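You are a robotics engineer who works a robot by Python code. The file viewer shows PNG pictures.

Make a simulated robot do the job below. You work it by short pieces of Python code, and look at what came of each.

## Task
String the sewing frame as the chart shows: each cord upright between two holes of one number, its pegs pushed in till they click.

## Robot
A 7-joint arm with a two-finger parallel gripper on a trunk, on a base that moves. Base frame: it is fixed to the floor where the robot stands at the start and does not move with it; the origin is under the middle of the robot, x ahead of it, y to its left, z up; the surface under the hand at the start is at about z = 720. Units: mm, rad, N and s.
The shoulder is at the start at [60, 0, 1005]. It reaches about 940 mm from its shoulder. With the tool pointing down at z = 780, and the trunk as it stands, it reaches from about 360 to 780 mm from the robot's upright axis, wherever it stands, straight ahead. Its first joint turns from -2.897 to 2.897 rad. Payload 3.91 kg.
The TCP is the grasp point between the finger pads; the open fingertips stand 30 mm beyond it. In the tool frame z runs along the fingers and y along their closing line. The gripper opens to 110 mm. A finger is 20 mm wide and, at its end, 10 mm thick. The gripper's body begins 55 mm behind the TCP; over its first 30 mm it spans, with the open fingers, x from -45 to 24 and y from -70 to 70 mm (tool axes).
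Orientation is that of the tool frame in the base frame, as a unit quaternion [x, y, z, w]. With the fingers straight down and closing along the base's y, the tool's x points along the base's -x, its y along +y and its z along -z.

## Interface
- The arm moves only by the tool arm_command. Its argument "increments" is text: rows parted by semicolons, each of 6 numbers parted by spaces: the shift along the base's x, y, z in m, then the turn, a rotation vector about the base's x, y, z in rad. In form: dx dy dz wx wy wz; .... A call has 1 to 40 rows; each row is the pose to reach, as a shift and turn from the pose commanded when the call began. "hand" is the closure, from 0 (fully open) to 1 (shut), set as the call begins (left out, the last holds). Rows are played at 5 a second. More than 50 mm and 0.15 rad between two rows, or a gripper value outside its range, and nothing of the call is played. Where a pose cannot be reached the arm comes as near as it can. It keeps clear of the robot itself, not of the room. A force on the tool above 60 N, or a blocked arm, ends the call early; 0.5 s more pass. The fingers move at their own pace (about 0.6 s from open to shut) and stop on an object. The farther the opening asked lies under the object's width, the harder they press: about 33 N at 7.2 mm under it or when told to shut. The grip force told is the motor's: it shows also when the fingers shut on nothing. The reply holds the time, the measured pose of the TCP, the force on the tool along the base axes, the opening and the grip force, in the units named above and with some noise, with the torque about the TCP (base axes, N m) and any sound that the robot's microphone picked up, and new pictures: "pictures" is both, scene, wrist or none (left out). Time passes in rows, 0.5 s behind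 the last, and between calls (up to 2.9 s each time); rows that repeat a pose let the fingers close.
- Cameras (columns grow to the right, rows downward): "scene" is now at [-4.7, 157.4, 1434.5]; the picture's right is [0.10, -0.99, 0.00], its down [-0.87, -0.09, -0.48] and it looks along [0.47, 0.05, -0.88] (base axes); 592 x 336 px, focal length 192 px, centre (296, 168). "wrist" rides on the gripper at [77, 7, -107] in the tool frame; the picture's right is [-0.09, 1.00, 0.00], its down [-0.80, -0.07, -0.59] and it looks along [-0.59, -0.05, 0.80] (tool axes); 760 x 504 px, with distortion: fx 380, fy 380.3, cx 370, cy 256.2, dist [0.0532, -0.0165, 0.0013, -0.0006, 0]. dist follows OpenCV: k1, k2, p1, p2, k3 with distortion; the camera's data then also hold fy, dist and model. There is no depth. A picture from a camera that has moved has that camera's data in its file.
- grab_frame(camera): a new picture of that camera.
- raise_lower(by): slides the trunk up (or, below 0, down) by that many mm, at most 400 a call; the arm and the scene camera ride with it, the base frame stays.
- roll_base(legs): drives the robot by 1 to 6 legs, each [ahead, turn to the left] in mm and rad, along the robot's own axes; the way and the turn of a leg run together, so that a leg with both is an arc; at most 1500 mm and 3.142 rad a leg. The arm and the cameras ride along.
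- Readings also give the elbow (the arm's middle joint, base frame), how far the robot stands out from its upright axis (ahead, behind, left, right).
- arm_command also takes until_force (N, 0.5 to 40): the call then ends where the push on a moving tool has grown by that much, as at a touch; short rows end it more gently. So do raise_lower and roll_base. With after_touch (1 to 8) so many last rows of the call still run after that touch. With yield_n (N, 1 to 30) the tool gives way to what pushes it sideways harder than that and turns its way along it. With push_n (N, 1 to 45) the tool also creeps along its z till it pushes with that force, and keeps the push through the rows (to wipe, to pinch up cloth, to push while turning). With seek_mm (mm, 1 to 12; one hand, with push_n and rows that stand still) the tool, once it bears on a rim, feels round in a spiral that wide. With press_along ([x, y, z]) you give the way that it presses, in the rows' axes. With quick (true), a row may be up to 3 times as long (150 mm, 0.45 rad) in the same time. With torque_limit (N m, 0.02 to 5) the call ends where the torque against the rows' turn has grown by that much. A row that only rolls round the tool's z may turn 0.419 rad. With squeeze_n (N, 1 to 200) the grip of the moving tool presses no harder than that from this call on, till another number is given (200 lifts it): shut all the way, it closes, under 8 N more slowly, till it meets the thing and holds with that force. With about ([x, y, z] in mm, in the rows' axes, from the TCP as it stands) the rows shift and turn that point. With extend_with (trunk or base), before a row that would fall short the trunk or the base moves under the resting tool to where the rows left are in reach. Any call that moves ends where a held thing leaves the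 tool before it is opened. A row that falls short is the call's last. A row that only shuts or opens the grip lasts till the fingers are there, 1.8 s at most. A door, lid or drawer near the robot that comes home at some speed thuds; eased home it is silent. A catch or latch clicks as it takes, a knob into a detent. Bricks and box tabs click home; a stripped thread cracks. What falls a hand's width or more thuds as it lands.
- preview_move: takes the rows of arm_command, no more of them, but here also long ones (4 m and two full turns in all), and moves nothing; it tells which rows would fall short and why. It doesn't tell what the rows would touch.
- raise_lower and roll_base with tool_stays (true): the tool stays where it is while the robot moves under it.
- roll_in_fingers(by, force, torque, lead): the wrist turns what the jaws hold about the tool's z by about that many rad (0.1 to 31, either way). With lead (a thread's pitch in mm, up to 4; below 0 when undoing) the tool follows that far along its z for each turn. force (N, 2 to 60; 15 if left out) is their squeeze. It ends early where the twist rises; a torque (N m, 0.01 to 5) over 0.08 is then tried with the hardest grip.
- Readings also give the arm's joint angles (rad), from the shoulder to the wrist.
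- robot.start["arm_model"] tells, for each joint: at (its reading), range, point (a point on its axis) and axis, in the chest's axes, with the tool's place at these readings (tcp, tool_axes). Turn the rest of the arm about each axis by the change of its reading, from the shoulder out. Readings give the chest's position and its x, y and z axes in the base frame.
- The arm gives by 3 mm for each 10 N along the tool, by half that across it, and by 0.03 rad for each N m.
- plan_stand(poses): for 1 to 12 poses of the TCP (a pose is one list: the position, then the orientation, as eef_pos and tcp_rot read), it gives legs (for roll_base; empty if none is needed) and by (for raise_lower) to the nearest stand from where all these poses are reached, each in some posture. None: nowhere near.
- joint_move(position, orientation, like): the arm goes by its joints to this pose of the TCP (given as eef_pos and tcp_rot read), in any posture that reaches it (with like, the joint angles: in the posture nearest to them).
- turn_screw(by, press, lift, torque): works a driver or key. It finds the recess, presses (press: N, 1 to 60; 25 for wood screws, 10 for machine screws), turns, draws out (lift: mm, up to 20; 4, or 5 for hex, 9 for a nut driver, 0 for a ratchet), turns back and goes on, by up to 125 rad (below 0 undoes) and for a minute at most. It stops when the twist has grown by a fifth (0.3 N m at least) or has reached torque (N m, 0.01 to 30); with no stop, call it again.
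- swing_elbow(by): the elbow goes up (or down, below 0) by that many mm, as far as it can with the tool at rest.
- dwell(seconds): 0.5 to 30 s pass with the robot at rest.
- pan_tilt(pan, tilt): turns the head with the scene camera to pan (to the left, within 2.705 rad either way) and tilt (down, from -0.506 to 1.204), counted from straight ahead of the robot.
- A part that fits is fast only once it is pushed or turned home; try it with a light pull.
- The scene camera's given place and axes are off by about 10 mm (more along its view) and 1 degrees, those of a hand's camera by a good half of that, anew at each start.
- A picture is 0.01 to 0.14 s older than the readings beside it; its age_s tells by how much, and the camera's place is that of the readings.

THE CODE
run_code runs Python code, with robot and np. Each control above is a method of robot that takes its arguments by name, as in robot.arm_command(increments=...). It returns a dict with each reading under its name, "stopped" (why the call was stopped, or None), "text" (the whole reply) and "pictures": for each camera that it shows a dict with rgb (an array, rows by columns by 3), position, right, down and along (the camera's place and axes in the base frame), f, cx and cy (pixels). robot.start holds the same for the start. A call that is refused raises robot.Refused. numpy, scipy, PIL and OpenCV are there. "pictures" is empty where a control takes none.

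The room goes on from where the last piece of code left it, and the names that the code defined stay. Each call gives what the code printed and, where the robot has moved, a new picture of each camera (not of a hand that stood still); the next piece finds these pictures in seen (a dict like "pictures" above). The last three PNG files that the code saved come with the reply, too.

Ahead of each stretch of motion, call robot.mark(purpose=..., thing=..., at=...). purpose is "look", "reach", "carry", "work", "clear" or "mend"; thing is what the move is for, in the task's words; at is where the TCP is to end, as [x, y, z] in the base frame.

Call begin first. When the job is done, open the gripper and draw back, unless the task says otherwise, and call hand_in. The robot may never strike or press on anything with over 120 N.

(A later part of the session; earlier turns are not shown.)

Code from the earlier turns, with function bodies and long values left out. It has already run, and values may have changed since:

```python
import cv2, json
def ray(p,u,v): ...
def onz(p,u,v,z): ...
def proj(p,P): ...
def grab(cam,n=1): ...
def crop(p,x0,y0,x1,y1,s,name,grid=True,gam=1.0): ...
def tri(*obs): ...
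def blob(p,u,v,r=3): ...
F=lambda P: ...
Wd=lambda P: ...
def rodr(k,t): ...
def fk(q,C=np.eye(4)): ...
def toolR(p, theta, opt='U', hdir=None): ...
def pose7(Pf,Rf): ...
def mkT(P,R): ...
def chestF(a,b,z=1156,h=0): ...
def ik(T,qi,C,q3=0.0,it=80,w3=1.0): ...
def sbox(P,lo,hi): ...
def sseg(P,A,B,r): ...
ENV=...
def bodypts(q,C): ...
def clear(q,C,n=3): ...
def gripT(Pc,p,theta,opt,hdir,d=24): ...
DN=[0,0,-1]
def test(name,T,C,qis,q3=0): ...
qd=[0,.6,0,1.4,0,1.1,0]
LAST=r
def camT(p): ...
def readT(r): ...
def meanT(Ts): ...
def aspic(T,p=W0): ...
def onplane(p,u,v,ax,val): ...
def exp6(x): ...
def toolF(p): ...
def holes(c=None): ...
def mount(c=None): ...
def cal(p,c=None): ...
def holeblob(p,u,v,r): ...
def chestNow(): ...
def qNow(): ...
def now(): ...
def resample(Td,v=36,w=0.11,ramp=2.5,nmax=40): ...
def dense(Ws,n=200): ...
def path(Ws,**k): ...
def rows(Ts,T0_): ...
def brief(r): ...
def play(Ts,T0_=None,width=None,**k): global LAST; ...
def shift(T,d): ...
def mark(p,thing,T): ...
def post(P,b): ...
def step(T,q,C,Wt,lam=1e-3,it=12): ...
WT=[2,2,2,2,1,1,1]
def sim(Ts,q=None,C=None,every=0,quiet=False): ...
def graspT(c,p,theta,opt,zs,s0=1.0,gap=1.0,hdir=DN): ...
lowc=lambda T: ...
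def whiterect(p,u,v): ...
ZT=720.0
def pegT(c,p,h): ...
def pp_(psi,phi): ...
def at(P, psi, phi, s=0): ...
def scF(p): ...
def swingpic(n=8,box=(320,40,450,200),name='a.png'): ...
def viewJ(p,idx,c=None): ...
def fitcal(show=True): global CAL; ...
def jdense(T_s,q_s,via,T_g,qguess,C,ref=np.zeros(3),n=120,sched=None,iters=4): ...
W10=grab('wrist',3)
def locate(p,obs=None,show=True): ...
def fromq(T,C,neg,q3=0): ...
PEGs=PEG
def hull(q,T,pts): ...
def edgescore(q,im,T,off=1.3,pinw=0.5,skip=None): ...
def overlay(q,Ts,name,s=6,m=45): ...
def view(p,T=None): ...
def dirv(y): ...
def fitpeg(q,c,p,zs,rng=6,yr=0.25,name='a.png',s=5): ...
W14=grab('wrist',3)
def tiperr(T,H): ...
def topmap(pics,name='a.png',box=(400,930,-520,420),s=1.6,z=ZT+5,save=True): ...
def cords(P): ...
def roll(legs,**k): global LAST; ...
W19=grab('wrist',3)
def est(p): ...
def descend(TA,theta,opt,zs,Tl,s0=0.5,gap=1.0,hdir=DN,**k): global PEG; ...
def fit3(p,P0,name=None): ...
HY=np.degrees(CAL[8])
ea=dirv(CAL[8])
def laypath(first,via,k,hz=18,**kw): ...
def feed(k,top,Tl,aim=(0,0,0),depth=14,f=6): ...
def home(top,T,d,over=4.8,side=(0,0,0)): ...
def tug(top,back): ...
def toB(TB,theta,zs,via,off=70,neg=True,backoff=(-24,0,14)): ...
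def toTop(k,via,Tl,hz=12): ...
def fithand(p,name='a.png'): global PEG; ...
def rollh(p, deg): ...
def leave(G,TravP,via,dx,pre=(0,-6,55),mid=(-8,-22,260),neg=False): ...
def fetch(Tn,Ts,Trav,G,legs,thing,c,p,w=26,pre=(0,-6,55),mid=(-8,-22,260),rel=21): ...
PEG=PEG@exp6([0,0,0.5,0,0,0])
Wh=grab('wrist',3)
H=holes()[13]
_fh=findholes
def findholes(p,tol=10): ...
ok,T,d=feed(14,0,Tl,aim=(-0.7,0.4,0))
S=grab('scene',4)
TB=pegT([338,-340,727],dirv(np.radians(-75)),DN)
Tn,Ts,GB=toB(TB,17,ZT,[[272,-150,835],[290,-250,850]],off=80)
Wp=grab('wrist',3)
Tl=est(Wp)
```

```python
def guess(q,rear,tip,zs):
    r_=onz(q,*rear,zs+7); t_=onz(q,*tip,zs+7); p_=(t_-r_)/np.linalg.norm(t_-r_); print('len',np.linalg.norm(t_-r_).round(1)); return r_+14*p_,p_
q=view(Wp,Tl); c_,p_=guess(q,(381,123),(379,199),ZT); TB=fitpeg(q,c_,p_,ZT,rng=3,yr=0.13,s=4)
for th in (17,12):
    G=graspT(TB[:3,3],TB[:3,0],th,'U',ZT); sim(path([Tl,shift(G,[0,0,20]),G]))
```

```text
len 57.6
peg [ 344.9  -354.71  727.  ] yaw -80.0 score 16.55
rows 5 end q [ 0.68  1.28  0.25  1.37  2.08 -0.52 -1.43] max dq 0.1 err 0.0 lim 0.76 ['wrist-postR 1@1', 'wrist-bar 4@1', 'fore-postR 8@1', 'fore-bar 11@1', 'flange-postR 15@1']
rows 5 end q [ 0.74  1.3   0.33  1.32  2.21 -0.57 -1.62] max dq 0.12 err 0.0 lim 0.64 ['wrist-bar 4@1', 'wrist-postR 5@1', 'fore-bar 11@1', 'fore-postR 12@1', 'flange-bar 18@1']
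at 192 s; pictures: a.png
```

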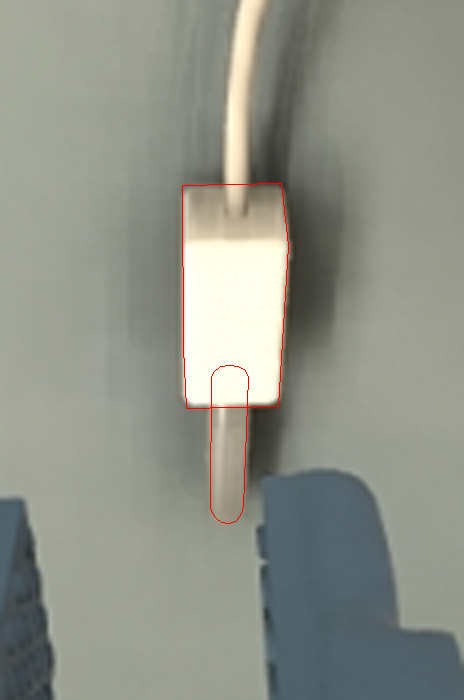

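```python
def minclear(Ts,q=None,C=None,skip=('table','cords')):
    q=qNow() if q is None else np.array(q); C=chestNow() if C is None else C; m=1e9
    for T in Ts:
        q,e=step(T,q,C,WT); m=min(m,min(c for c,k,en in clear(q,C,12) if en not in skip))
    return m
hd=rollh(TB[:3,0],6); print(hd); G=graspT(TB[:3,3],TB[:3,0],17,'U',ZT,gap=2.9,hdir=hd); Ts=path([Tl,shift(G,[0,0,20]),G]); sim(Ts); assert minclear(Ts)>=10
Tl,Wg=descend(TB,17,'U',ZT,Tl,s0=-0.5,gap=2.9,hdir=hd,width=26)
```

```text
[ 0.1   0.02 -0.99]
rows 5 end q [ 0.68  1.24  0.21  1.45  2.   -0.36 -1.31] max dq 0.08 err 0.0 lim 0.82 ['wrist-postR 8@0', 'fore-postR 15@0', 'wrist-bar 15@0', 'hand-postR 20@0', 'flange-postR 22@0']
Traceback (most recent call last):
  File "code73", line 7, in <module>
    hd=rollh(TB[:3,0],6); print(hd); G=graspT(TB[:3,3],TB[:3,0],17,'U',ZT,gap=2.9,hdir=hd); Ts=path([Tl,shift(G,[0,0,20]),G]); sim(Ts); assert minclear(Ts)>=10
                                                                                                                                               ^^^^^^^^^^^^^^^^
AssertionError
at 192 s; pictures: none, as the robot has not moved
```

```python
print(minclear(Ts[1:]))
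Tl,Wg=descend(TB,17,'U',ZT,Tl,s0=-0.5,gap=2.9,hdir=hd,width=26)
```

```text
14
t 193.4 pos [ 341.1 -347.7  752.5] F [-0.9 -0.3 -0.1] M [-0.   -0.03 -0.01] w 25.6 0.0 q [ 0.69  1.25  0.22  1.44  1.99 -0.37 -1.31] elb [ 125. -233. 1239.] cz 1154.7 | None ["joints allow a turn about the tool's z of: [4.887, -1.745]"]
err [ 0.82 -1.62 -1.96] low 0.93
peg [ 343.95 -352.56  727.  ] yaw -80.4 score 14.33
in hand [ 2.45 -0.58 25.88] [-0.96 -0.01  0.29] s0 3.5
at 193 s; pictures: scene, wrist, a.png
```

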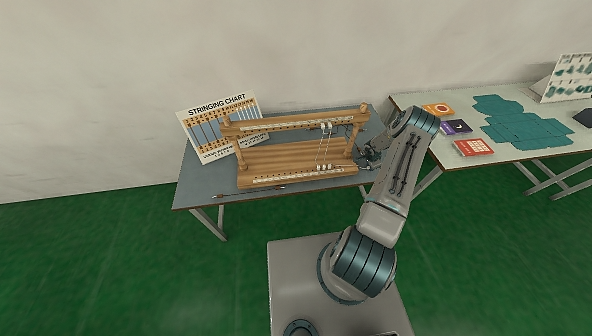

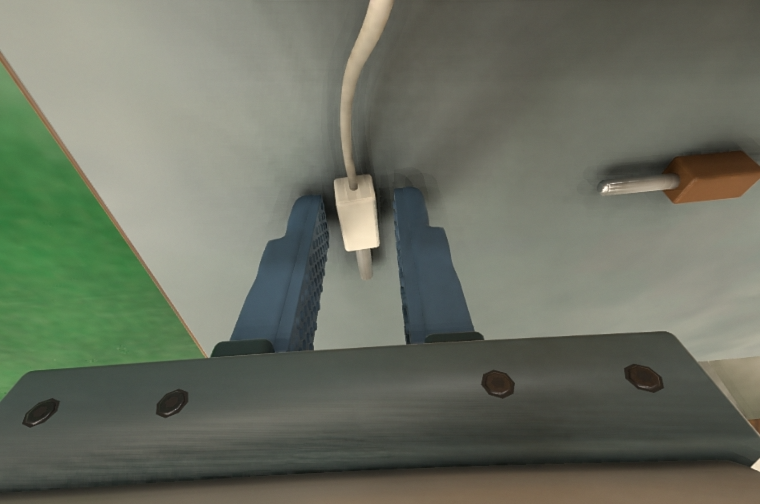

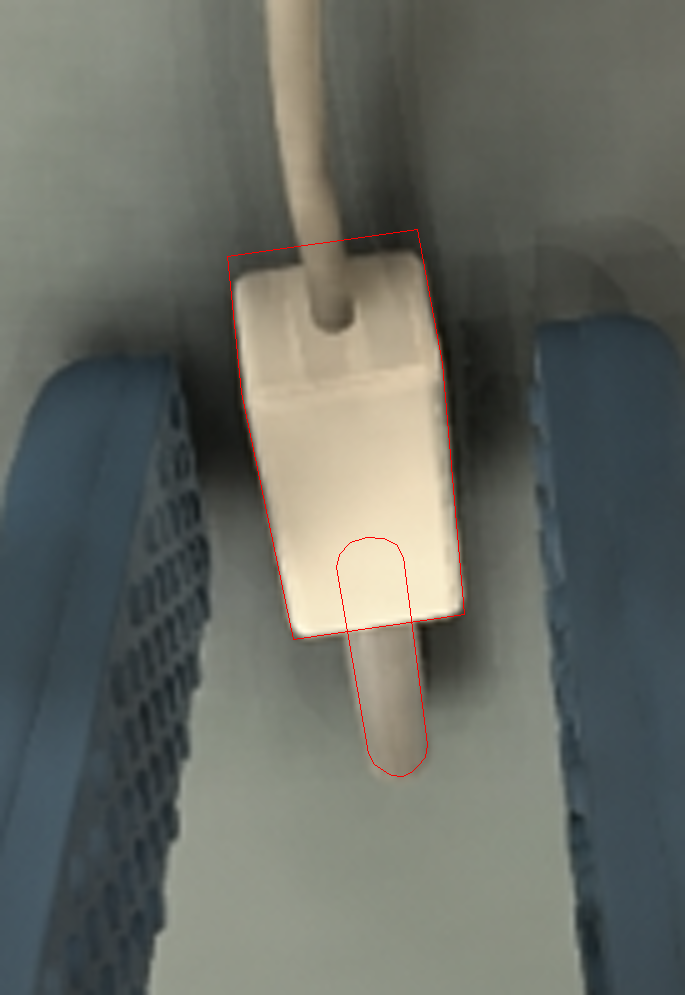

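```python
TB2=fitpeg(view(Wg,Tl),TB[:3,3],TB[:3,0],ZT,rng=3,yr=0,name=None); P0=np.linalg.inv(Tl)@TB2
P1=fit3(Wg,P0@exp6([2,0,2,0,0,0]),'a.png'); print(P1[:3,3], (Tl@P1)[:3,3]); print(toolF(Wg)[:3,3],F(LAST['eef_pos']), fk(qNow(),chestNow())[0][:3,3])
# the same fit on the earlier grips for comparison
_=fit3(W14,np.linalg.inv(locate(W14,show=False))@pegT([341.27,-177.76,776.17],dirv(np.radians(-62.9)),DN))
```

```text
peg [ 343.95 -352.56  727.  ] yaw -80.4 score 14.33
fit3 along,side,depth [2.35 0.02 1.06] 17.9
[-0.81 -0.95 30.06] [ 344.66 -356.85  723.94]
[ 341.25 -347.74  752.29] [ 341.07 -347.69  752.5 ] [ 342.62 -347.63  753.33]
fit3 along,side,depth [2.22 0.26 1.38] 17.3
at 193 s; pictures: a.png
```

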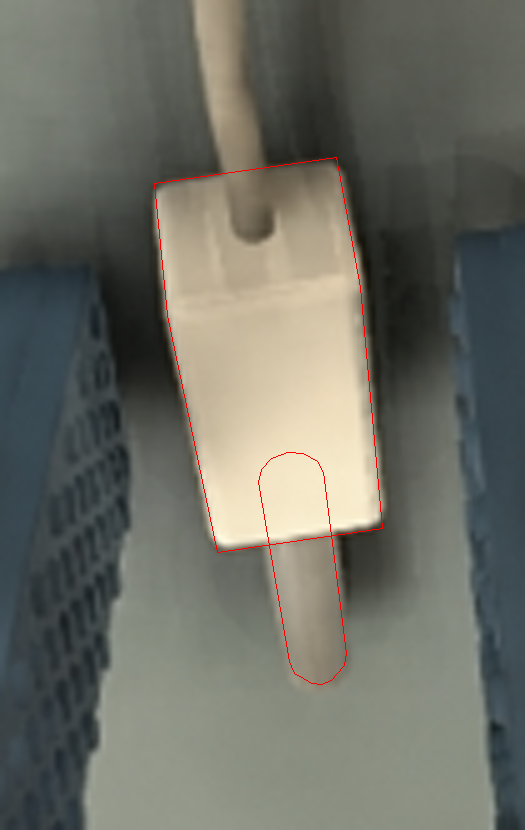

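```python
PEG=PEG@exp6([2.3,0,0.85,0,0,0]); H=holes()[29]
Ts=toTop(14,[[318,-345,785],[285,-270,875],[288,-170,965],[310,-120,1025]],Tl); assert minclear(Ts)>=10
mark('carry','white cord, upper peg to hole 14',at(H,HY,0,14))
play([Tl]*4+Ts,Tl,width=0)
Wh=grab('wrist',3); Tl=locate(Wh); fithand(Wh); _=fit3(Wh,PEG); print(tiperr(Tl,H),(Tl@PEG)[:3,0])
```

```text
rows 18 end q [ 0.09  0.39 -0.2   1.99  0.33  0.5  -0.55] max dq 0.15 err 0.0 lim 0.42 ['cam-postR 34@0', 'wrist-postR 34@1', 'hand-postR 39@0', 'fore-postR 41@1', 'wrist-bar 43@1']
max cord span 248.0
t 198.5 pos [ 325.5 -110.4 1073. ] F [0.  0.1 0.4] M [-0.02 -0.01 -0.02] w 13.0 33.1 q [-0.16  0.42 -0.49  1.99  0.56  0.55 -0.74] elb [  22.   11. 1490.] cz 1156.2 | None ["joints allow a turn about the tool's z of: [4.189, -3.665]"]
holes [9, 10, 11, 16] shift [ 0.48 -0.06 -0.82] [0.46 0.13 0.08] rms px 0.02
in hand along, side [ 1.8 -0. ] 15.38
fit3 along,side,depth [-0.64 -0.17 -0.64] 15.4
[-11.22  -0.05   2.37] [ 1.    0.01 -0.  ]
at 199 s; pictures: scene, wrist, a.png
```

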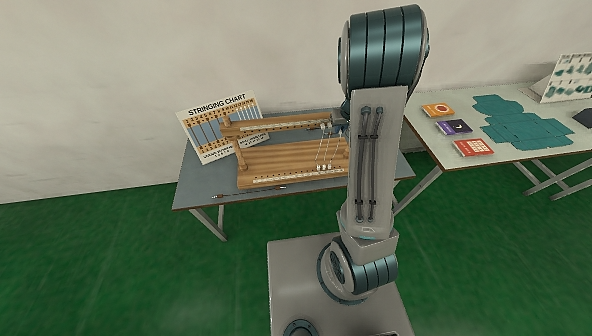

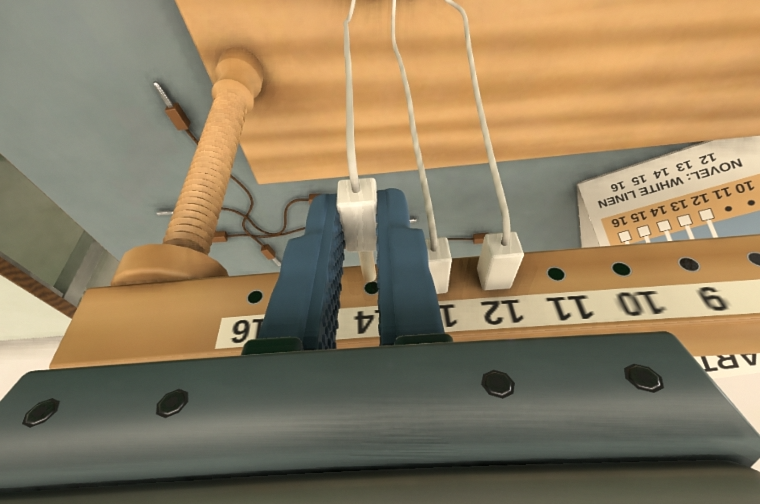

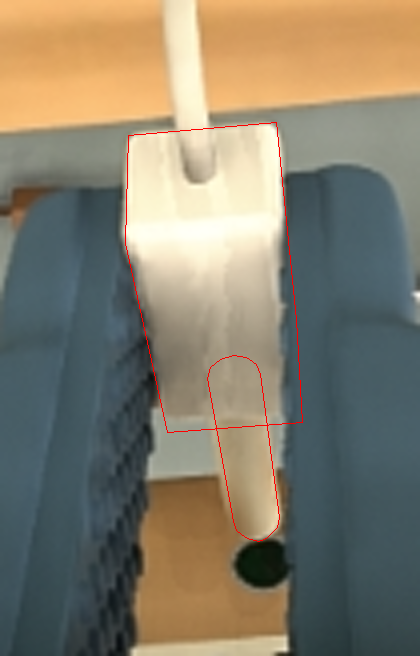

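```python
mark('work','white cord, upper peg into hole 14',at(H,HY,0,14))
ok,T,d=feed(14,1,Tl,aim=(0,0.8,0.4))
if ok: r=home(1,T,d,over=4.2); W=grab('wrist',2); print(tiperr(locate(W),H))
```

```text
t 200.8 pos [ 351.5 -110.6 1071.4] F [-2.  -1.5  2.2] M [-0.06 -0.05 -0.09] w 13.0 32.7 q [-0.18  0.48 -0.52  1.91  0.58  0.58 -0.73] elb [  38.   17. 1478.] cz 1154.3 | None ["joints allow a turn about the tool's z of: [4.189, -3.665]"]
holes [9, 10, 11, 16] shift [-0.12 -1.14 -0.3 ] [ 1.    0.06 -0.65] rms px 0.02
tip [13.32  0.59  0.53]
t 203.4 pos [ 366.4 -109.8 1070.8] F [-9.5 -1.1  3.2] M [-0.05  0.09 -0.12] w 13.0 33.5 q [-0.18  0.52 -0.52  1.84  0.58  0.62 -0.71] elb [  48.   21. 1468.] cz 1154.7 | None ["joints allow a turn about the tool's z of: [4.189, -3.665]", 'heard: snap']
holes [10, 11, 16] shift [-1.25 -0.08 -0.07] [ 0.13  0.12 -0.33] rms px 0.02
[29.68  0.82  0.54]
at 203 s; pictures: scene, wrist
```

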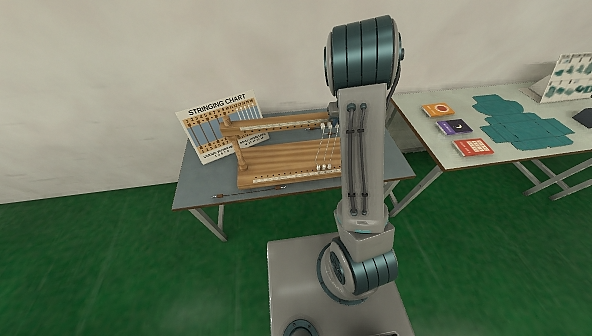

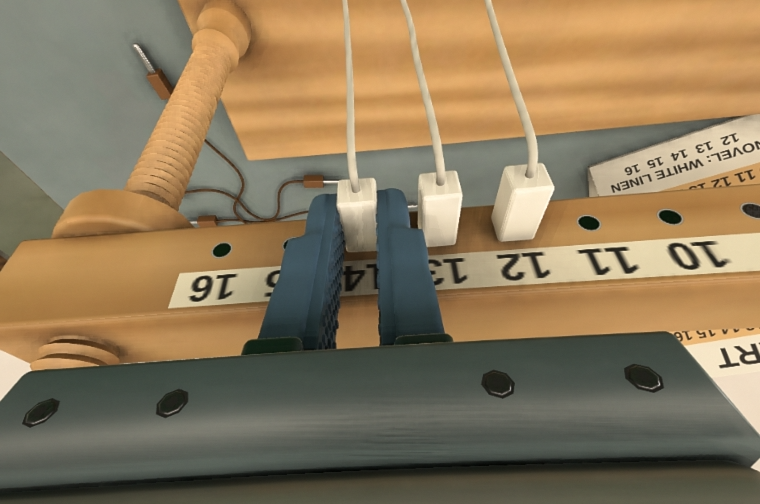

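```python
tug(1,7.0); STR=[12,13,14]
pt=aspic(mount())
for uv in [(27,372),(668,331),(0,400),(760,440),(0,490),(750,462)]: print(uv,onplane(pt,*uv,0,24))
c19=cal(W19); print('gap',[onz(c19,u,v,z).round() for (u,v) in ((580,300),(567,50)) for z in (720,)])
crop(W19,440,0,640,340,4,'a.png')
for a0 in (120,135,150):
  for th,ro in ((30,-10),(30,-14),(24,-12)):
    C=chestF(a0,0,1160); q,e=ik(graspT([842,-89,727],[0,1,0],th,'D',ZT,gap=4.5,hdir=rollh([0,1,0],ro)),qd,C)
    print(a0,th,ro,round(e),q.round(2),[c for c in clear(q,C,8) if c[2]!='table'][:4])
```

```text
t 204.1 pos [ 366.  -109.7 1070.3] F [ 5.8 -2.   1.5] M [-0.08 -0.15 -0.1 ] w 13.0 33.0 q [-0.17  0.51 -0.51  1.86  0.58  0.6  -0.72] elb [  48.   16. 1471.] cz 1155.3 | None ["joints allow a turn about the tool's z of: [4.189, -3.665]"]
(27, 372) [ 24.   -51.95 -56.51]
(668, 331) [ 24.    52.97 -56.29]
(0, 400) [ 24.   -52.42 -61.67]
(760, 440) [ 24.    52.99 -73.43]
(0, 490) [ 24.   -41.5  -75.22]
(750, 462) [ 24.    50.02 -75.89]
gap [array([ 920., -134.,  720.]), array([910., 245., 720.])]
120 30 -10 0 [ 0.32  1.51 -0.    0.83  0.7   0.95  0.75] [(10, 'upper', 'bar'), (11, 'hand', 'wall'), (32, 'upper', 'cords'), (45, 'flange', 'wall')]
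120 30 -14 0 [ 0.32  1.47 -0.    0.93  0.79  0.87  0.62] [(15, 'hand', 'wall'), (19, 'upper', 'bar'), (38, 'upper', 'cords'), (48, 'plate', 'cords')]
120 24 -12 0 [ 0.29  1.44 -0.    0.97  0.68  0.78  0.73] [(15, 'hand', 'wall'), (27, 'upper', 'bar'), (45, 'upper', 'cords'), (48, 'plate', 'cords')]
135 30 -10 0 [ 0.32  1.46 -0.    0.94  0.73  0.9   0.69] [(11, 'hand', 'wall'), (21, 'upper', 'bar'), (34, 'plate', 'cords'), (41, 'upper', 'cords')]
135 30 -14 0 [ 0.33  1.43 -0.    1.02  0.82  0.83  0.56] [(15, 'hand', 'wall'), (27, 'upper', 'bar'), (34, 'plate', 'cords'), (46, 'upper', 'cords')]
135 24 -12 0 [ 0.3   1.4  -0.    1.06  0.72  0.74  0.68] [(15, 'hand', 'wall'), (33, 'upper', 'bar'), (34, 'plate', 'cords'), (50, 'flange', 'wall')]
150 30 -10 0 [ 0.33  1.42 -0.    1.04  0.76  0.86  0.64] [(11, 'hand', 'wall'), (19, 'plate', 'cords'), (28, 'upper', 'bar'), (45, 'flange', 'wall')]
150 30 -14 0 [ 0.34  1.4  -0.    1.11  0.86  0.8   0.5 ] [(15, 'hand', 'wall'), (19, 'plate', 'cords'), (33, 'upper', 'bar'), (49, 'upper', 'cords')]
150 24 -12 0 [ 0.3   1.37 -0.    1.15  0.75  0.71  0.62] [(15, 'hand', 'wall'), (19, 'plate', 'cords'), (39, 'upper', 'bar'), (50, 'flange', 'wall')]
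at 204 s; pictures: scene, wrist, a.png
```

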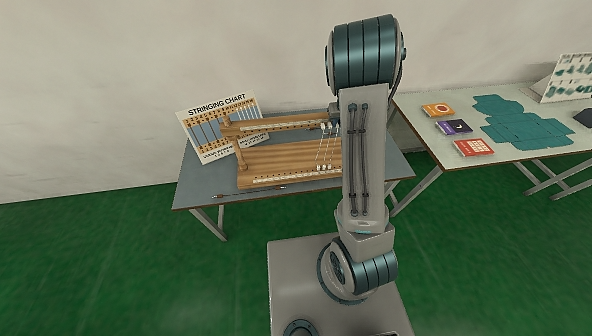

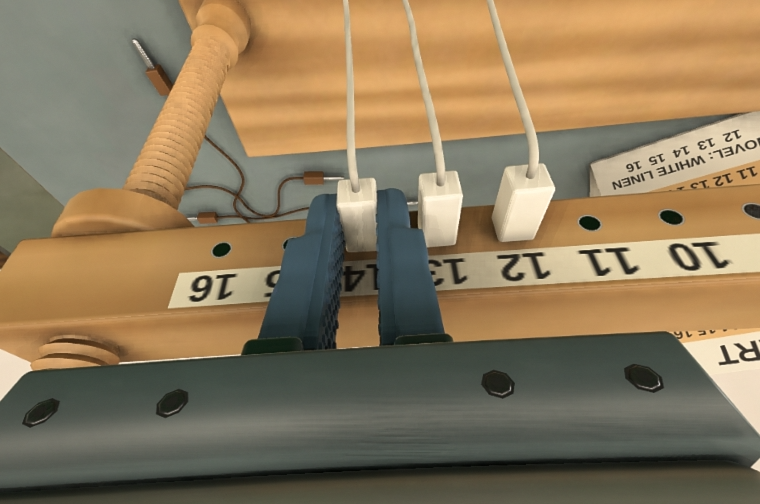

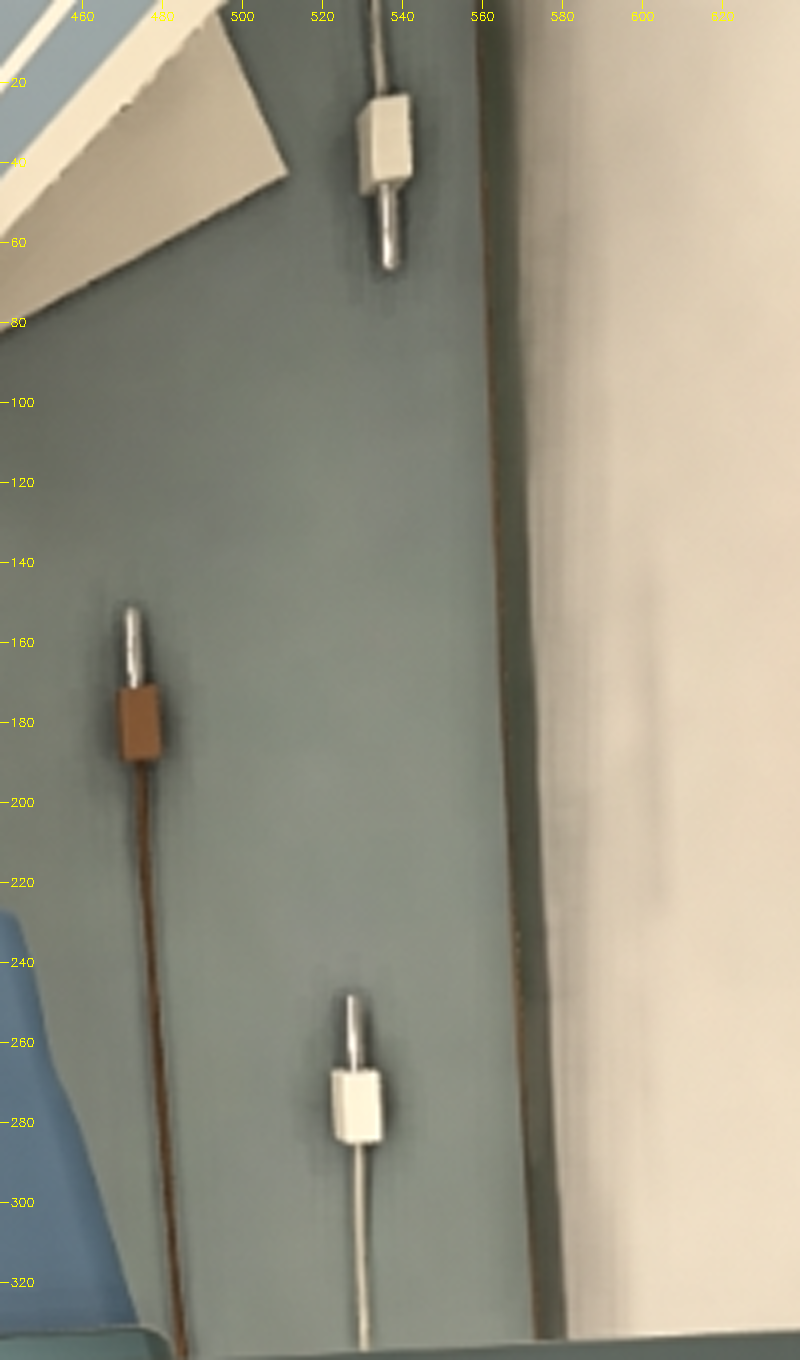

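```python
g=np.array([[x,y,z] for x in (-45,-10,24) for y in np.linspace(-56,56,7) for z in (-55,-85,-115)],float)
ENV['wall']=lambda P:914-0.018*P[:,1]-P[:,0]
CH=[np.array(v,float) for v in ([653,193,720],[838,262,948],[500,580,720],[685,649,948])]
ENV['chart']=lambda P:np.min([sseg(P,CH[0]*(1-t)+CH[2]*t,CH[1]*(1-t)+CH[3]*t,4) for t in np.linspace(0,1,24)],0)
hd=rollh([0,1,0],-8); G=graspT([842,-89,727],[0,1,0],26,'D',ZT,gap=3.6,hdir=hd); a0=chestNow()[0,3]; dx=138-a0; print(dx)
Tn,Ts,Trav=leave(G,[390,-100,1190],[[350,-108,1150]],dx,pre=(-8,-4,55),mid=(-35,-12,250))
```

```text
363.71619277959144
rows 16 end q [-0.1   0.61 -0.68  1.42  0.84  1.44  0.81] max dq 0.14 err 0.0 lim 0.57 ['hand-bar 64@0', 'hand-postR 65@0', 'hand-cords 73@0', 'flange-bar 78@0', 'flange-cords 85@0']
rows 15 end q [ 0.08  1.48 -0.47  0.98  1.18  1.05  0.6 ] max dq 0.08 err 0.0 lim 0.58 ['upper-bar 15@14', 'hand-wall 27@14', 'plate-cords 31@0', 'upper-cords 38@14', 'wrist-wall 43@13']
at 204 s; pictures: none, as the robot has not moved
```

```python
def fetch(Tn,Ts,Trav,G,legs,thing,c,p,w=26,pre=(0,-6,55),mid=(-8,-22,260),rel=21,elbow=0,need=12):
    global LAST
    mark('clear','strung cord',Trav); play([shift(Tn,ea*1.0)]*3+Ts,Tn,width=rel)
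    mark('reach',thing,G); roll(legs)
    if elbow: LAST=robot.swing_elbow(by=elbow); brief(LAST)
    Tn=now(); Ts=path([Tn,shift(G,mid),shift(G,pre)],v=42); q=sim(Ts); sim(path([shift(G,pre),G]),q); assert minclear(Ts)>=need
    play(Ts,Tn,width=w)
    Wp=grab('wrist',3); Tl=est(Wp); return Wp,Tl,fitpeg(view(Wp,Tl),c,p,ZT,s=4)
Wp,Tl,TA=fetch(Tn,Ts,Trav,G,[[364,0]],'far white cord',[842,-89],[0,1,0],w=26,pre=(-8,-4,55),mid=(-35,-12,250),elbow=30,need=20)
S=grab('scene',4); crop(S,220,100,460,300,5.5,'b.png')
```

```text
t 208.2 pos [ 390.3  -99.2 1188.7] F [ 0.4 -0.1  0.7] M [-0.01 -0.03 -0.01] w 20.7 0.1 q [-0.11  0.63 -0.71  1.41  0.87  1.45  0.8 ] elb [  82.    3. 1446.] cz 1155.7 | None ["joints allow a turn about the tool's z of: [2.269, -4.014]"]
t 210.8 pos [ 755.7  -98.6 1190.1] F [-0.4 -0.   0.1] M [ 0.02  0.01 -0.01] w 20.7 0.1 q [-0.11  0.63 -0.71  1.41  0.87  1.45  0.79] elb [ 447.    3. 1447.] cz 1155.5 | None []
base [ 137.24   -1.26 1155.5 ] -0.003
t 211.9 pos [ 755.9  -99.5 1187.4] F [ 0.3 -0.6  0.3] M [ 0.04 -0.    0.03] w 20.7 0.3 q [ 0.17  0.55 -0.26  1.41  0.63  1.32  0.93] elb [ 421.  -50. 1464.] cz 1155.4 | None []
rows 12 end q [ 0.22  1.29 -0.16  1.12  0.83  0.92  0.69] max dq 0.09 err 0.0 lim 0.69 ['plate-cords 31@0', 'hand-wall 35@11', 'upper-bar 49@11', 'wrist-wall 51@10', 'flange-wall 53@10']
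rows 4 end q [ 0.22  1.44 -0.15  0.98  0.83  0.91  0.71] max dq 0.06 err 0.0 lim 0.62 ['upper-bar 22@3', 'hand-wall 27@3', 'plate-cords 31@0', 'upper-cords 42@3', 'wrist-wall 43@3']
t 214.9 pos [ 829.  -104.3  807.4] F [ 0.5 -0.5  0.5] M [ 0.01 -0.   -0.02] w 26.1 0.1 q [ 0.24  1.29 -0.11  1.13  0.78  0.9   0.7 ] elb [ 559.  -99. 1226.] cz 1155.4 | None ["joints allow a turn about the tool's z of: [2.443, -4.538]"]
peg [839.89 -87.66 727.  ] yaw 89.3 score 20.56
at 215 s; pictures: scene, wrist, a.png, b.png
```

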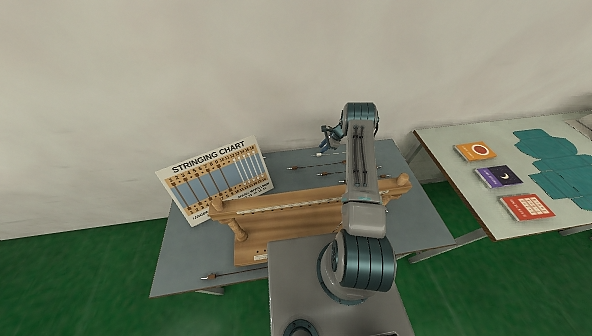

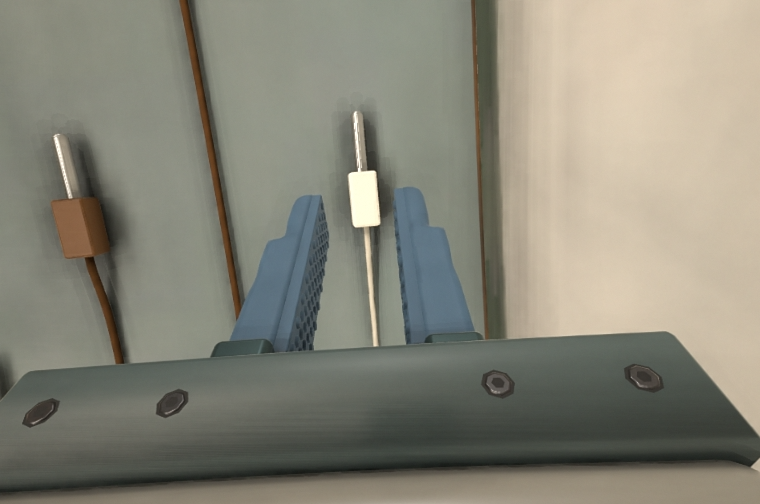

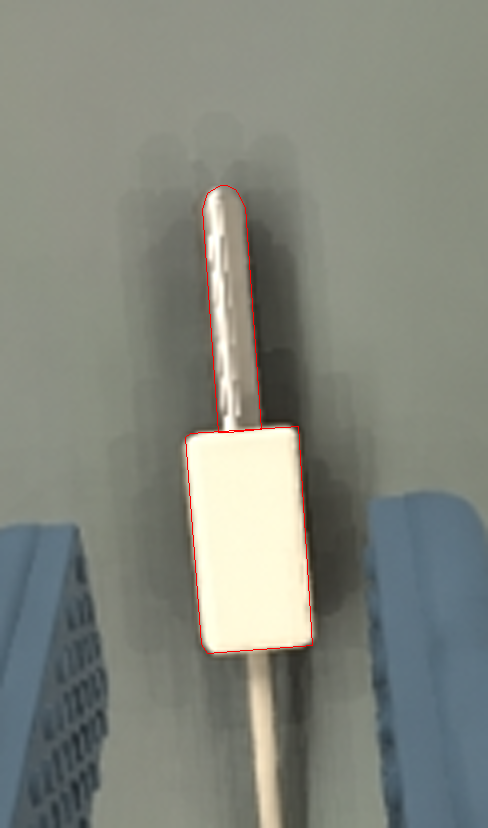

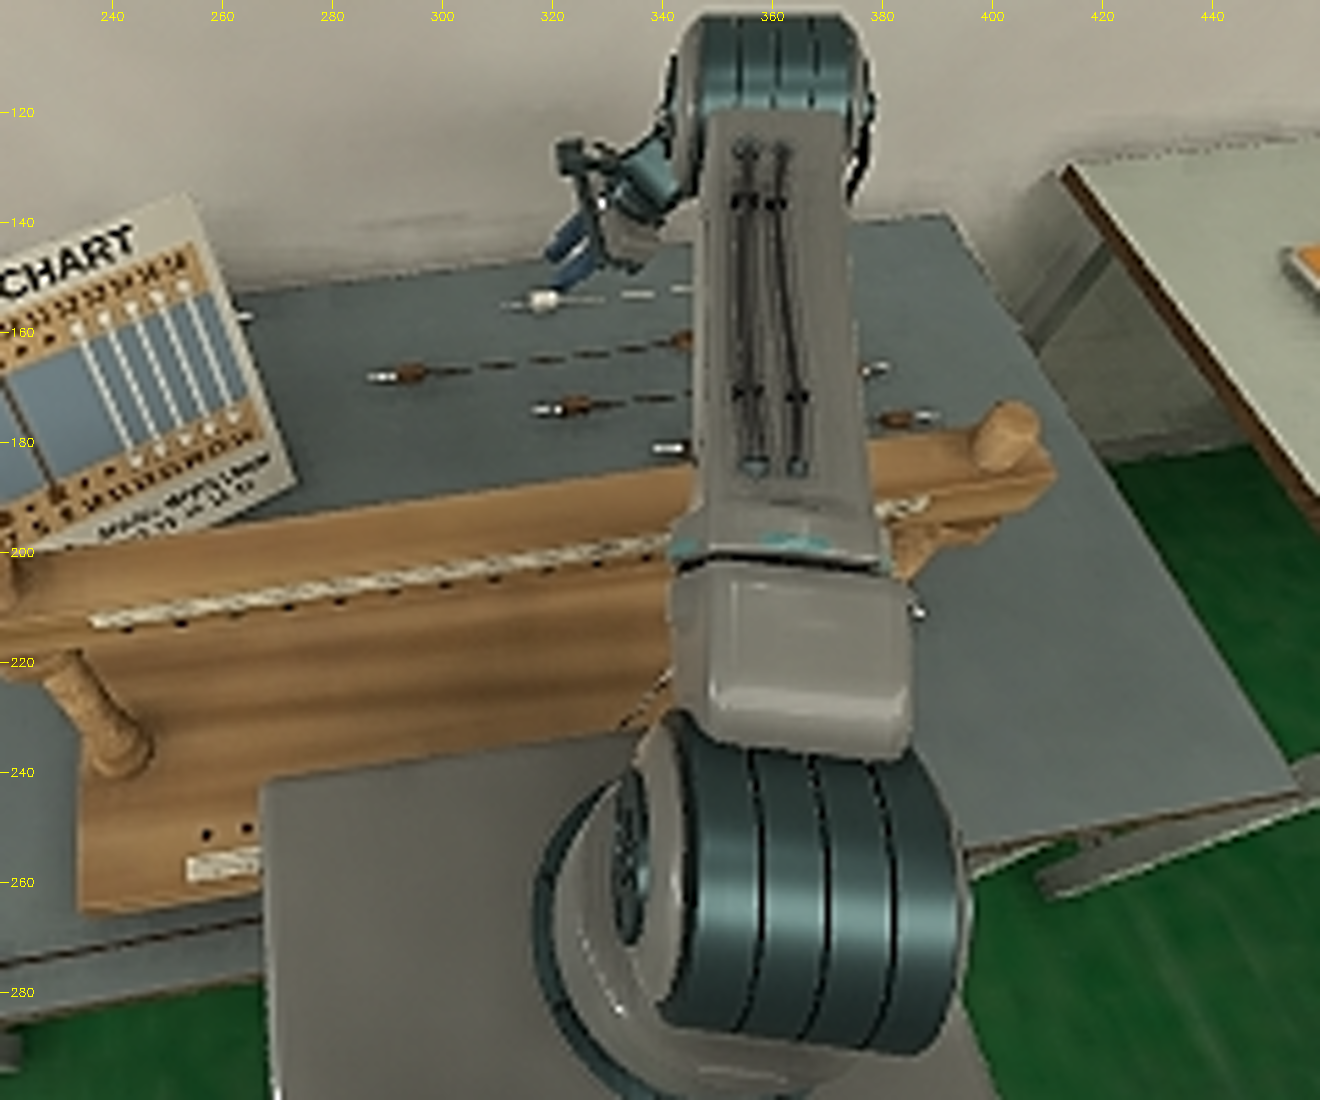

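```python
def depthfix(Wg,Tl,TA,zs,rolled=0):
    global PEG
    TB2=fitpeg(view(Wg,Tl),TA[:3,3],TA[:3,0],zs,rng=3,yr=0,name=None); P0=np.linalg.inv(Tl)@TB2; P1=fit3(Wg,P0); x=(np.linalg.inv(P0)@P1)[:3,3]
    r_=(np.linalg.inv(P0)@mount())[:3,3]; dz=0.7*(x[2]-1.5); PEG=PEG@exp6([dz*r_[0]/r_[2],0,dz-7*np.sin(np.radians(abs(rolled)))*0.9,0,0,0]); print('depth fix',round(dz,2),'true low',round(lowc(Tl)-zs+dz,2))
Tl,Wg=descend(TA,26,'D',ZT,Tl,gap=3.5,hdir=rollh(TA[:3,0],-8),width=24); depthfix(Wg,Tl,TA,ZT,8)
up=[Tl,shift(Tl,[-3,0,18]),at([838,-106,795],90,4,-14),at([840,-180,908],98,22,-14),at([842,-305,982],125,50,-14),at([843,-400,1016],143,66,-14),at([843,-419,1043],147,68,-14),at([825,-422,1078],152,66,-14),at([760,-418,1105],168,54,-14),at([697,-412,1112],180,45,-14)]
TsU=resample(dense(up,300),v=30,w=0.12,ramp=4); sim(TsU,every=3)
```

```text
t 215.9 pos [836.3 -99.8 754.5] F [ 0.5  0.4 -1.2] M [ 0.02 -0.    0.  ] w 24.1 0.1 q [ 0.24  1.42 -0.11  1.    0.79  0.88  0.72] elb [ 563.  -98. 1172.] cz 1155.4 | None ["joints allow a turn about the tool's z of: [2.443, -4.363]"]
err [ 0.28 -0.06 -0.27] low 3.27
peg [839.82 -88.29 727.  ] yaw 89.3 score 18.21
in hand [-1.23 -0.39 30.03] [0.9  0.   0.44] s0 1.1
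peg [839.82 -88.29 727.  ] yaw 89.3 score 18.21
fit3 along,side,depth [-0.07  0.19  2.49] 23.8
depth fix 0.69 true low 3.97
0 [ 836. -100.  756.] [ 0.24  1.42 -0.11  1.    0.79  0.88  0.72]
3 [ 837. -101.  806.] [ 0.2   1.33 -0.16  1.01  0.7   0.99  0.87]
6 [ 838. -131.  889.] [ 0.14  1.2  -0.26  1.01  0.51  1.1   0.99]
9 [ 837. -191.  951.] [ 0.11  1.07 -0.34  1.09  0.32  1.01  0.9 ]
12 [ 832. -251.  983.] [ 0.1   0.98 -0.39  1.23  0.16  0.77  0.7 ]
15 [ 826. -324. 1007.] [ 0.2   0.89 -0.36  1.38  0.12  0.41  0.38]
18 [ 821. -402. 1043.] [ 0.51  0.83 -0.08  1.4   0.14  0.18 -0.08]
21 [ 773. -412. 1107.] [ 0.77  0.71  0.17  1.4   0.16  0.46 -0.45]
24 [ 703. -413. 1127.] [ 0.9   0.65  0.22  1.39  0.15  0.8  -0.74]
27 [ 676. -412. 1130.] [ 0.92  0.63  0.22  1.41  0.12  0.88 -0.83]
rows 28 end q [ 0.92  0.63  0.22  1.41  0.12  0.88 -0.83] max dq 0.18 err 0.0 lim 0.64 ['wrist-wall 10@5', 'fore-wall 17@5', 'hand-wall 17@6', 'upper-bar 24@0', 'flange-wall 24@5']
at 216 s; pictures: scene, wrist, a.png
```

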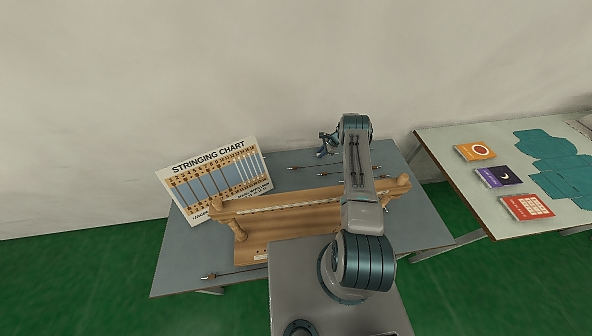

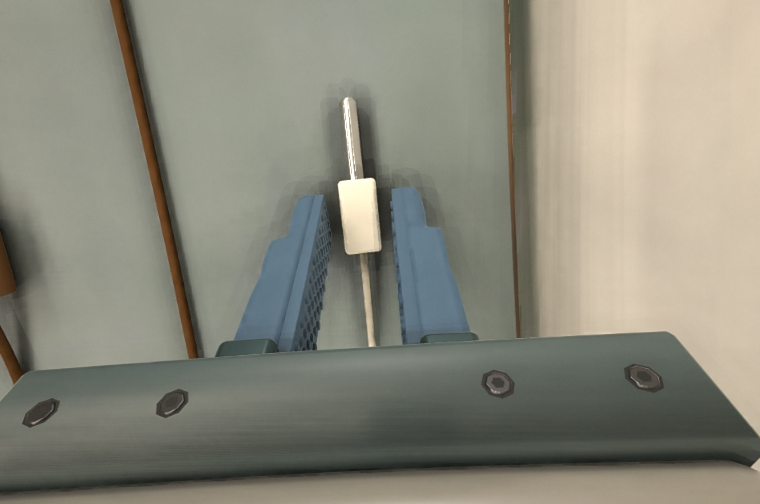

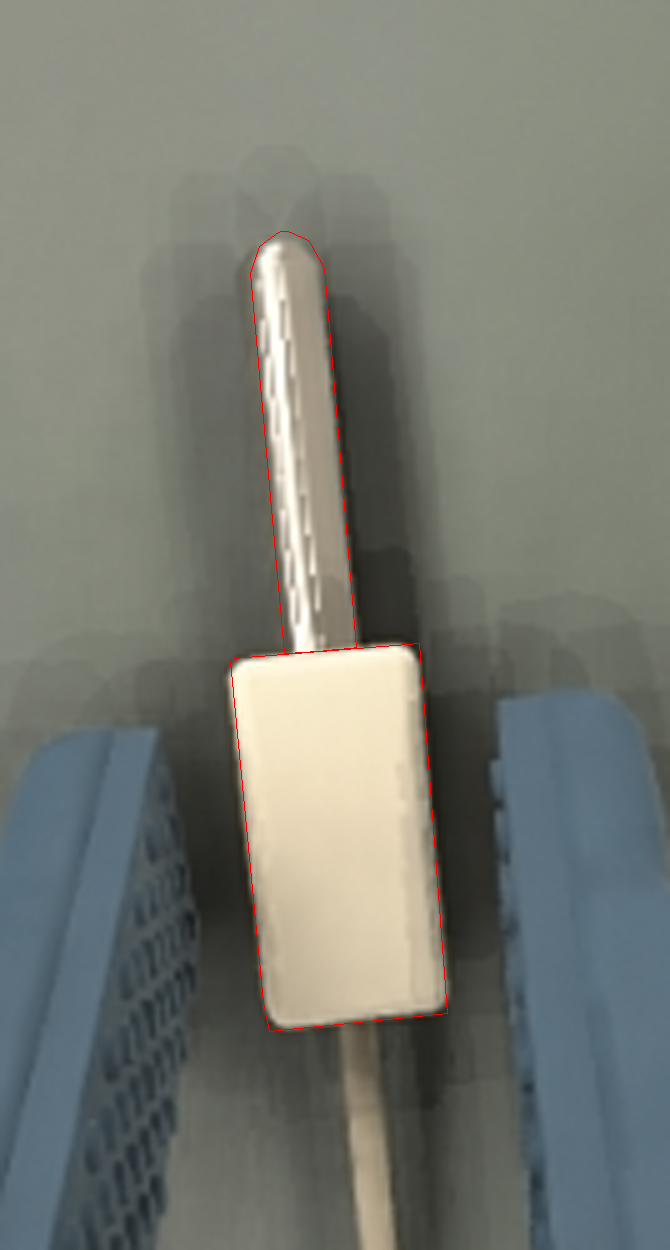

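```python
def lean(T,deg):
    c=(T@PEG)[:3,3]; R=rodr(np.array([0,1.,0]),np.radians(deg)); return mkT(c+R@(T[:3,3]-c),R@T[:3,:3])
up=[Tl,shift(Tl,[-3,0,18]),lean(at([830,-106,795],90,4,-14),-10),lean(at([820,-180,908],98,22,-14),-10),lean(at([828,-305,982],125,48,-14),-5),at([840,-400,1016],143,66,-14),at([842,-419,1043],147,68,-14),at([825,-422,1078],152,66,-14),at([760,-418,1105],168,54,-14),at([697,-412,1112],180,45,-14)]
TsU=resample(dense(up,300),v=30,w=0.12,ramp=4); sim(TsU); assert minclear(TsU)>=20
mark('carry','fourth white cord to hole 15',at(holes()[14],180,90,14))
play([Tl]*4+TsU,Tl,width=0); Wc=grab('wrist',1); fithand(Wc)
```

```text
rows 28 end q [ 0.9   0.63  0.19  1.41  0.15  0.88 -0.85] max dq 0.16 err 0.0 lim 0.64 ['upper-bar 24@0', 'hand-wall 30@0', 'plate-cords 31@0', 'upper-cords 43@0', 'wrist-wall 46@0']
t 222.9 pos [ 677.4 -413.6 1130.9] F [-0.9 -1.3  0.2] M [0.01 0.   0.02] w 12.8 32.4 q [ 0.96  0.63  0.27  1.4   0.09  0.88 -0.8 ] elb [ 352. -201. 1443.] cz 1155.3 | None ["joints allow a turn about the tool's z of: [4.363, -2.793]"]
in hand along, side [ 0.6 -0. ] 12.63
at 224 s; pictures: scene, wrist, a.png
```

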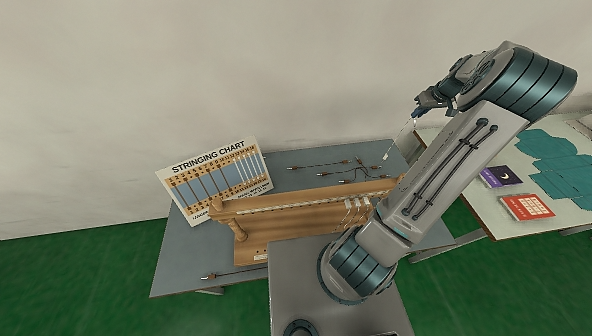

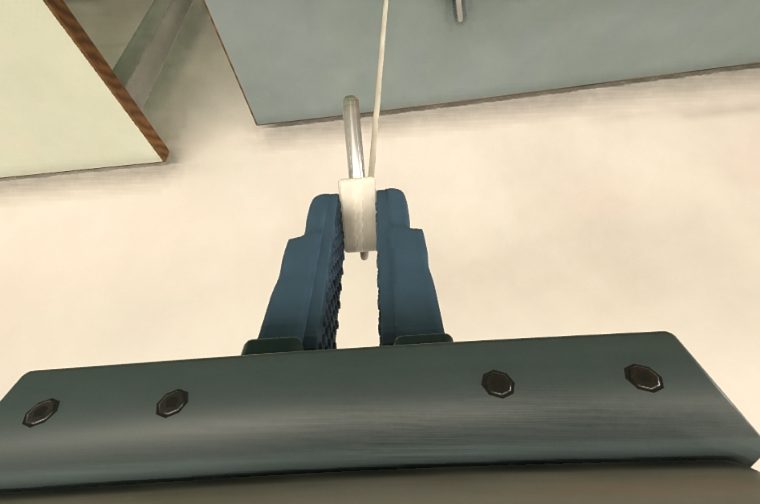

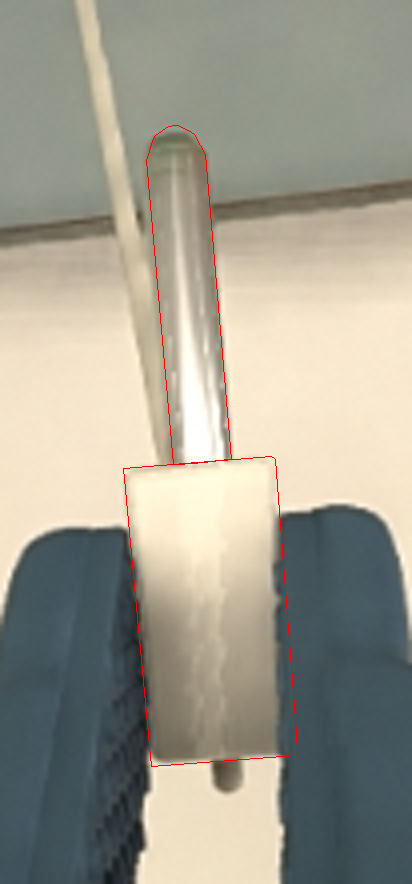

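```python
roll([[-364,0]]); r=robot.dwell(seconds=6)
print((now()@PEG@np.array([-14,0,0,1]))[:3]); S=grab('scene',1); crop(S,300,80,420,200,6,'b.png')
Tn,Ts=laypath([at([333,-411,1075],180,42,-14),at([333,-409,1047],180,40,-14),at([330,-392,1022],180,40,-14),at([318,-355,990],180,44,-14)],[[305,-298,945],[308,-225,900],[326,-165,864]],15,hz=20,v=24)
assert minclear(Ts)>=15
play(Ts,Tn)
Wh=grab('wrist',3); Tl=locate(Wh); H=holes()[14]; fithand(Wh); print(tiperr(Tl,H),tiperr(est(Wh),H))
```

```text
t 230.2 pos [ 301.3 -416.5 1131.9] F [ 0.5 -0.1 -0.1] M [-0.02 -0.01 -0.01] w 12.8 32.9 q [ 0.96  0.63  0.27  1.4   0.09  0.88 -0.8 ] elb [ -24. -203. 1439.] cz 1156.6 | None []
base [-235.14    2.06 1156.6 ] -0.012
[ 320.45 -414.94 1112.35]
rows 24 end q [ 0.9   1.23  0.46  2.18 -0.46 -1.06 -0.54] max dq 0.15 err 0.0 lim 0.32 ['hand-cords 53@22', 'hand-bar 71@8', 'hand-postR 73@10', 'flange-cords 80@23', 'hand-board 93@22']
t 243.4 pos [ 316.1 -140.   846. ] F [0.2 0.6 0.4] M [ 0.01  0.03 -0.02] w 12.8 32.9 q [ 1.01  1.28  0.56  2.19 -0.44 -1.   -0.67] elb [  38. -306. 1233.] cz 1154.4 | None ["joints allow a turn about the tool's z of: [5.061, -4.538]"]
holes [15, 16] shift [ 0.47 -0.58 -0.97] [-0.07 -0.03  0.65] rms px 0.11
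in hand along, side [-0.  -0.3] 15.34
[ 0.66 -0.44 19.54] [ 0.62  0.92 20.45]
at 243 s; pictures: scene, wrist, b.png, a.png
```

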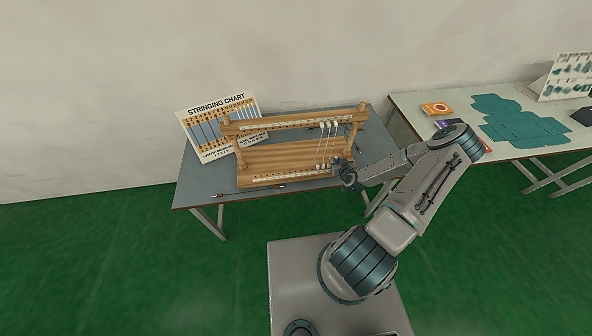

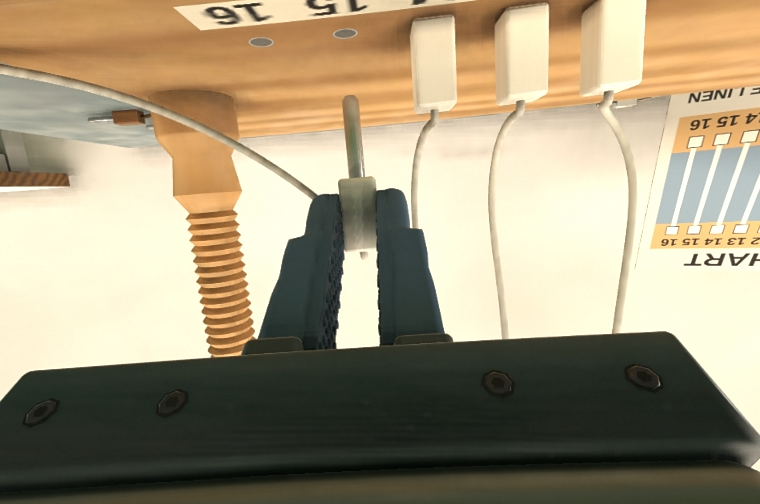

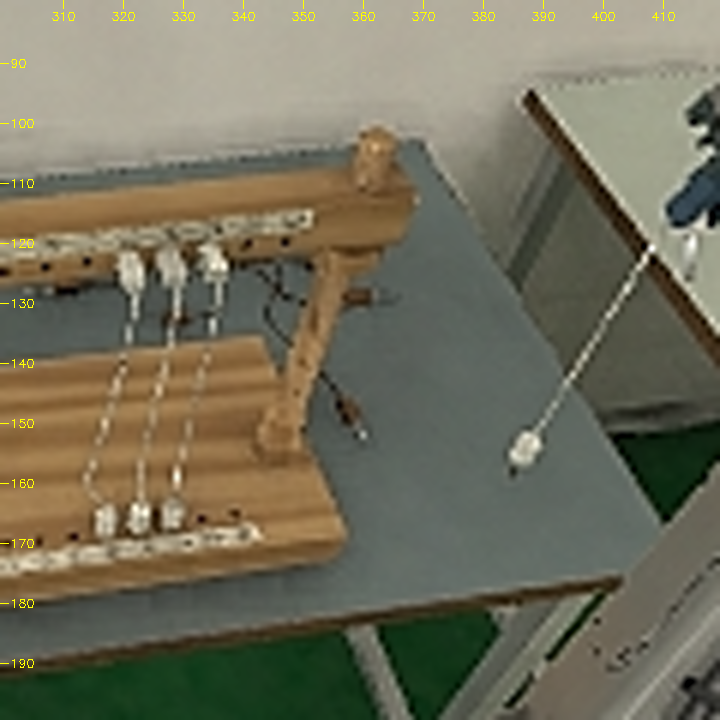

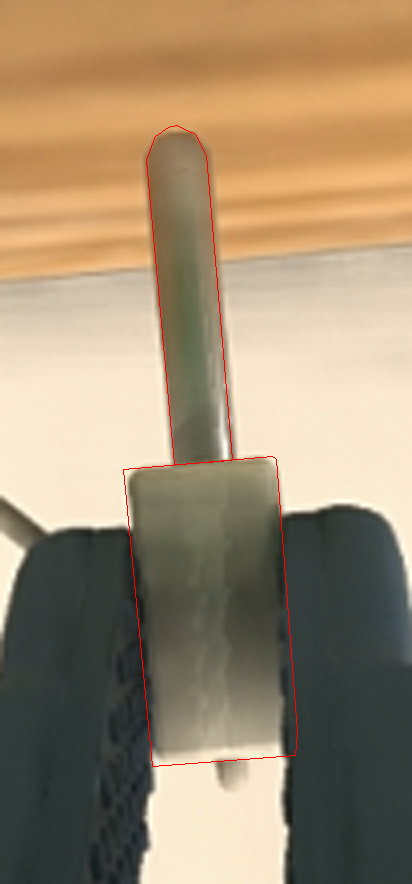

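```python
_=fit3(W10,PEGs); _=fit3(Wh,PEG)
def lenpx(p):
    g_=p['rgb'].astype(float); out=[]
    for (u,v0,v1) in ((350,85,112),(343,168,192),(370,168,192),(353,240,265)):
        pr=g_[v0:v1,u-1:u+2].mean(1); d=np.linalg.norm(np.diff(pr,axis=0),axis=1); i=np.argmax(d); w=d[max(i-1,0):i+2]; out.append(round(v0+.5+(w@np.arange(max(i-1,0),i+2))/w.sum(),2))
    return out
print(lenpx(W10),lenpx(Wh))
q=aspic(mount())
for P in (PEGs,PEG): print(proj(q,(P@np.array([[43.7,0,0,1],[14,0,-7,1],[-14,0,-7,1]]).T).T[:,:3])[:,1])
crop(np.hstack([W10['rgb'][85:270,325:395],Wh['rgb'][85:270,325:395]]),0,0,140,185,6,'a.png',grid=False)
```

```text
fit3 along,side,depth [ 0.02 -0.21  0.11] 13.2
fit3 along,side,depth [-0.01  0.1   1.02] 15.6
[np.float64(101.74), np.float64(182.76), np.float64(168.76), np.float64(256.11)] [np.float64(94.47), np.float64(178.26), np.float64(175.81), np.float64(249.51)]
[102.66 180.23 256.87]
[ 93.63 176.68 252.37]
at 243 s; pictures: a.png
```

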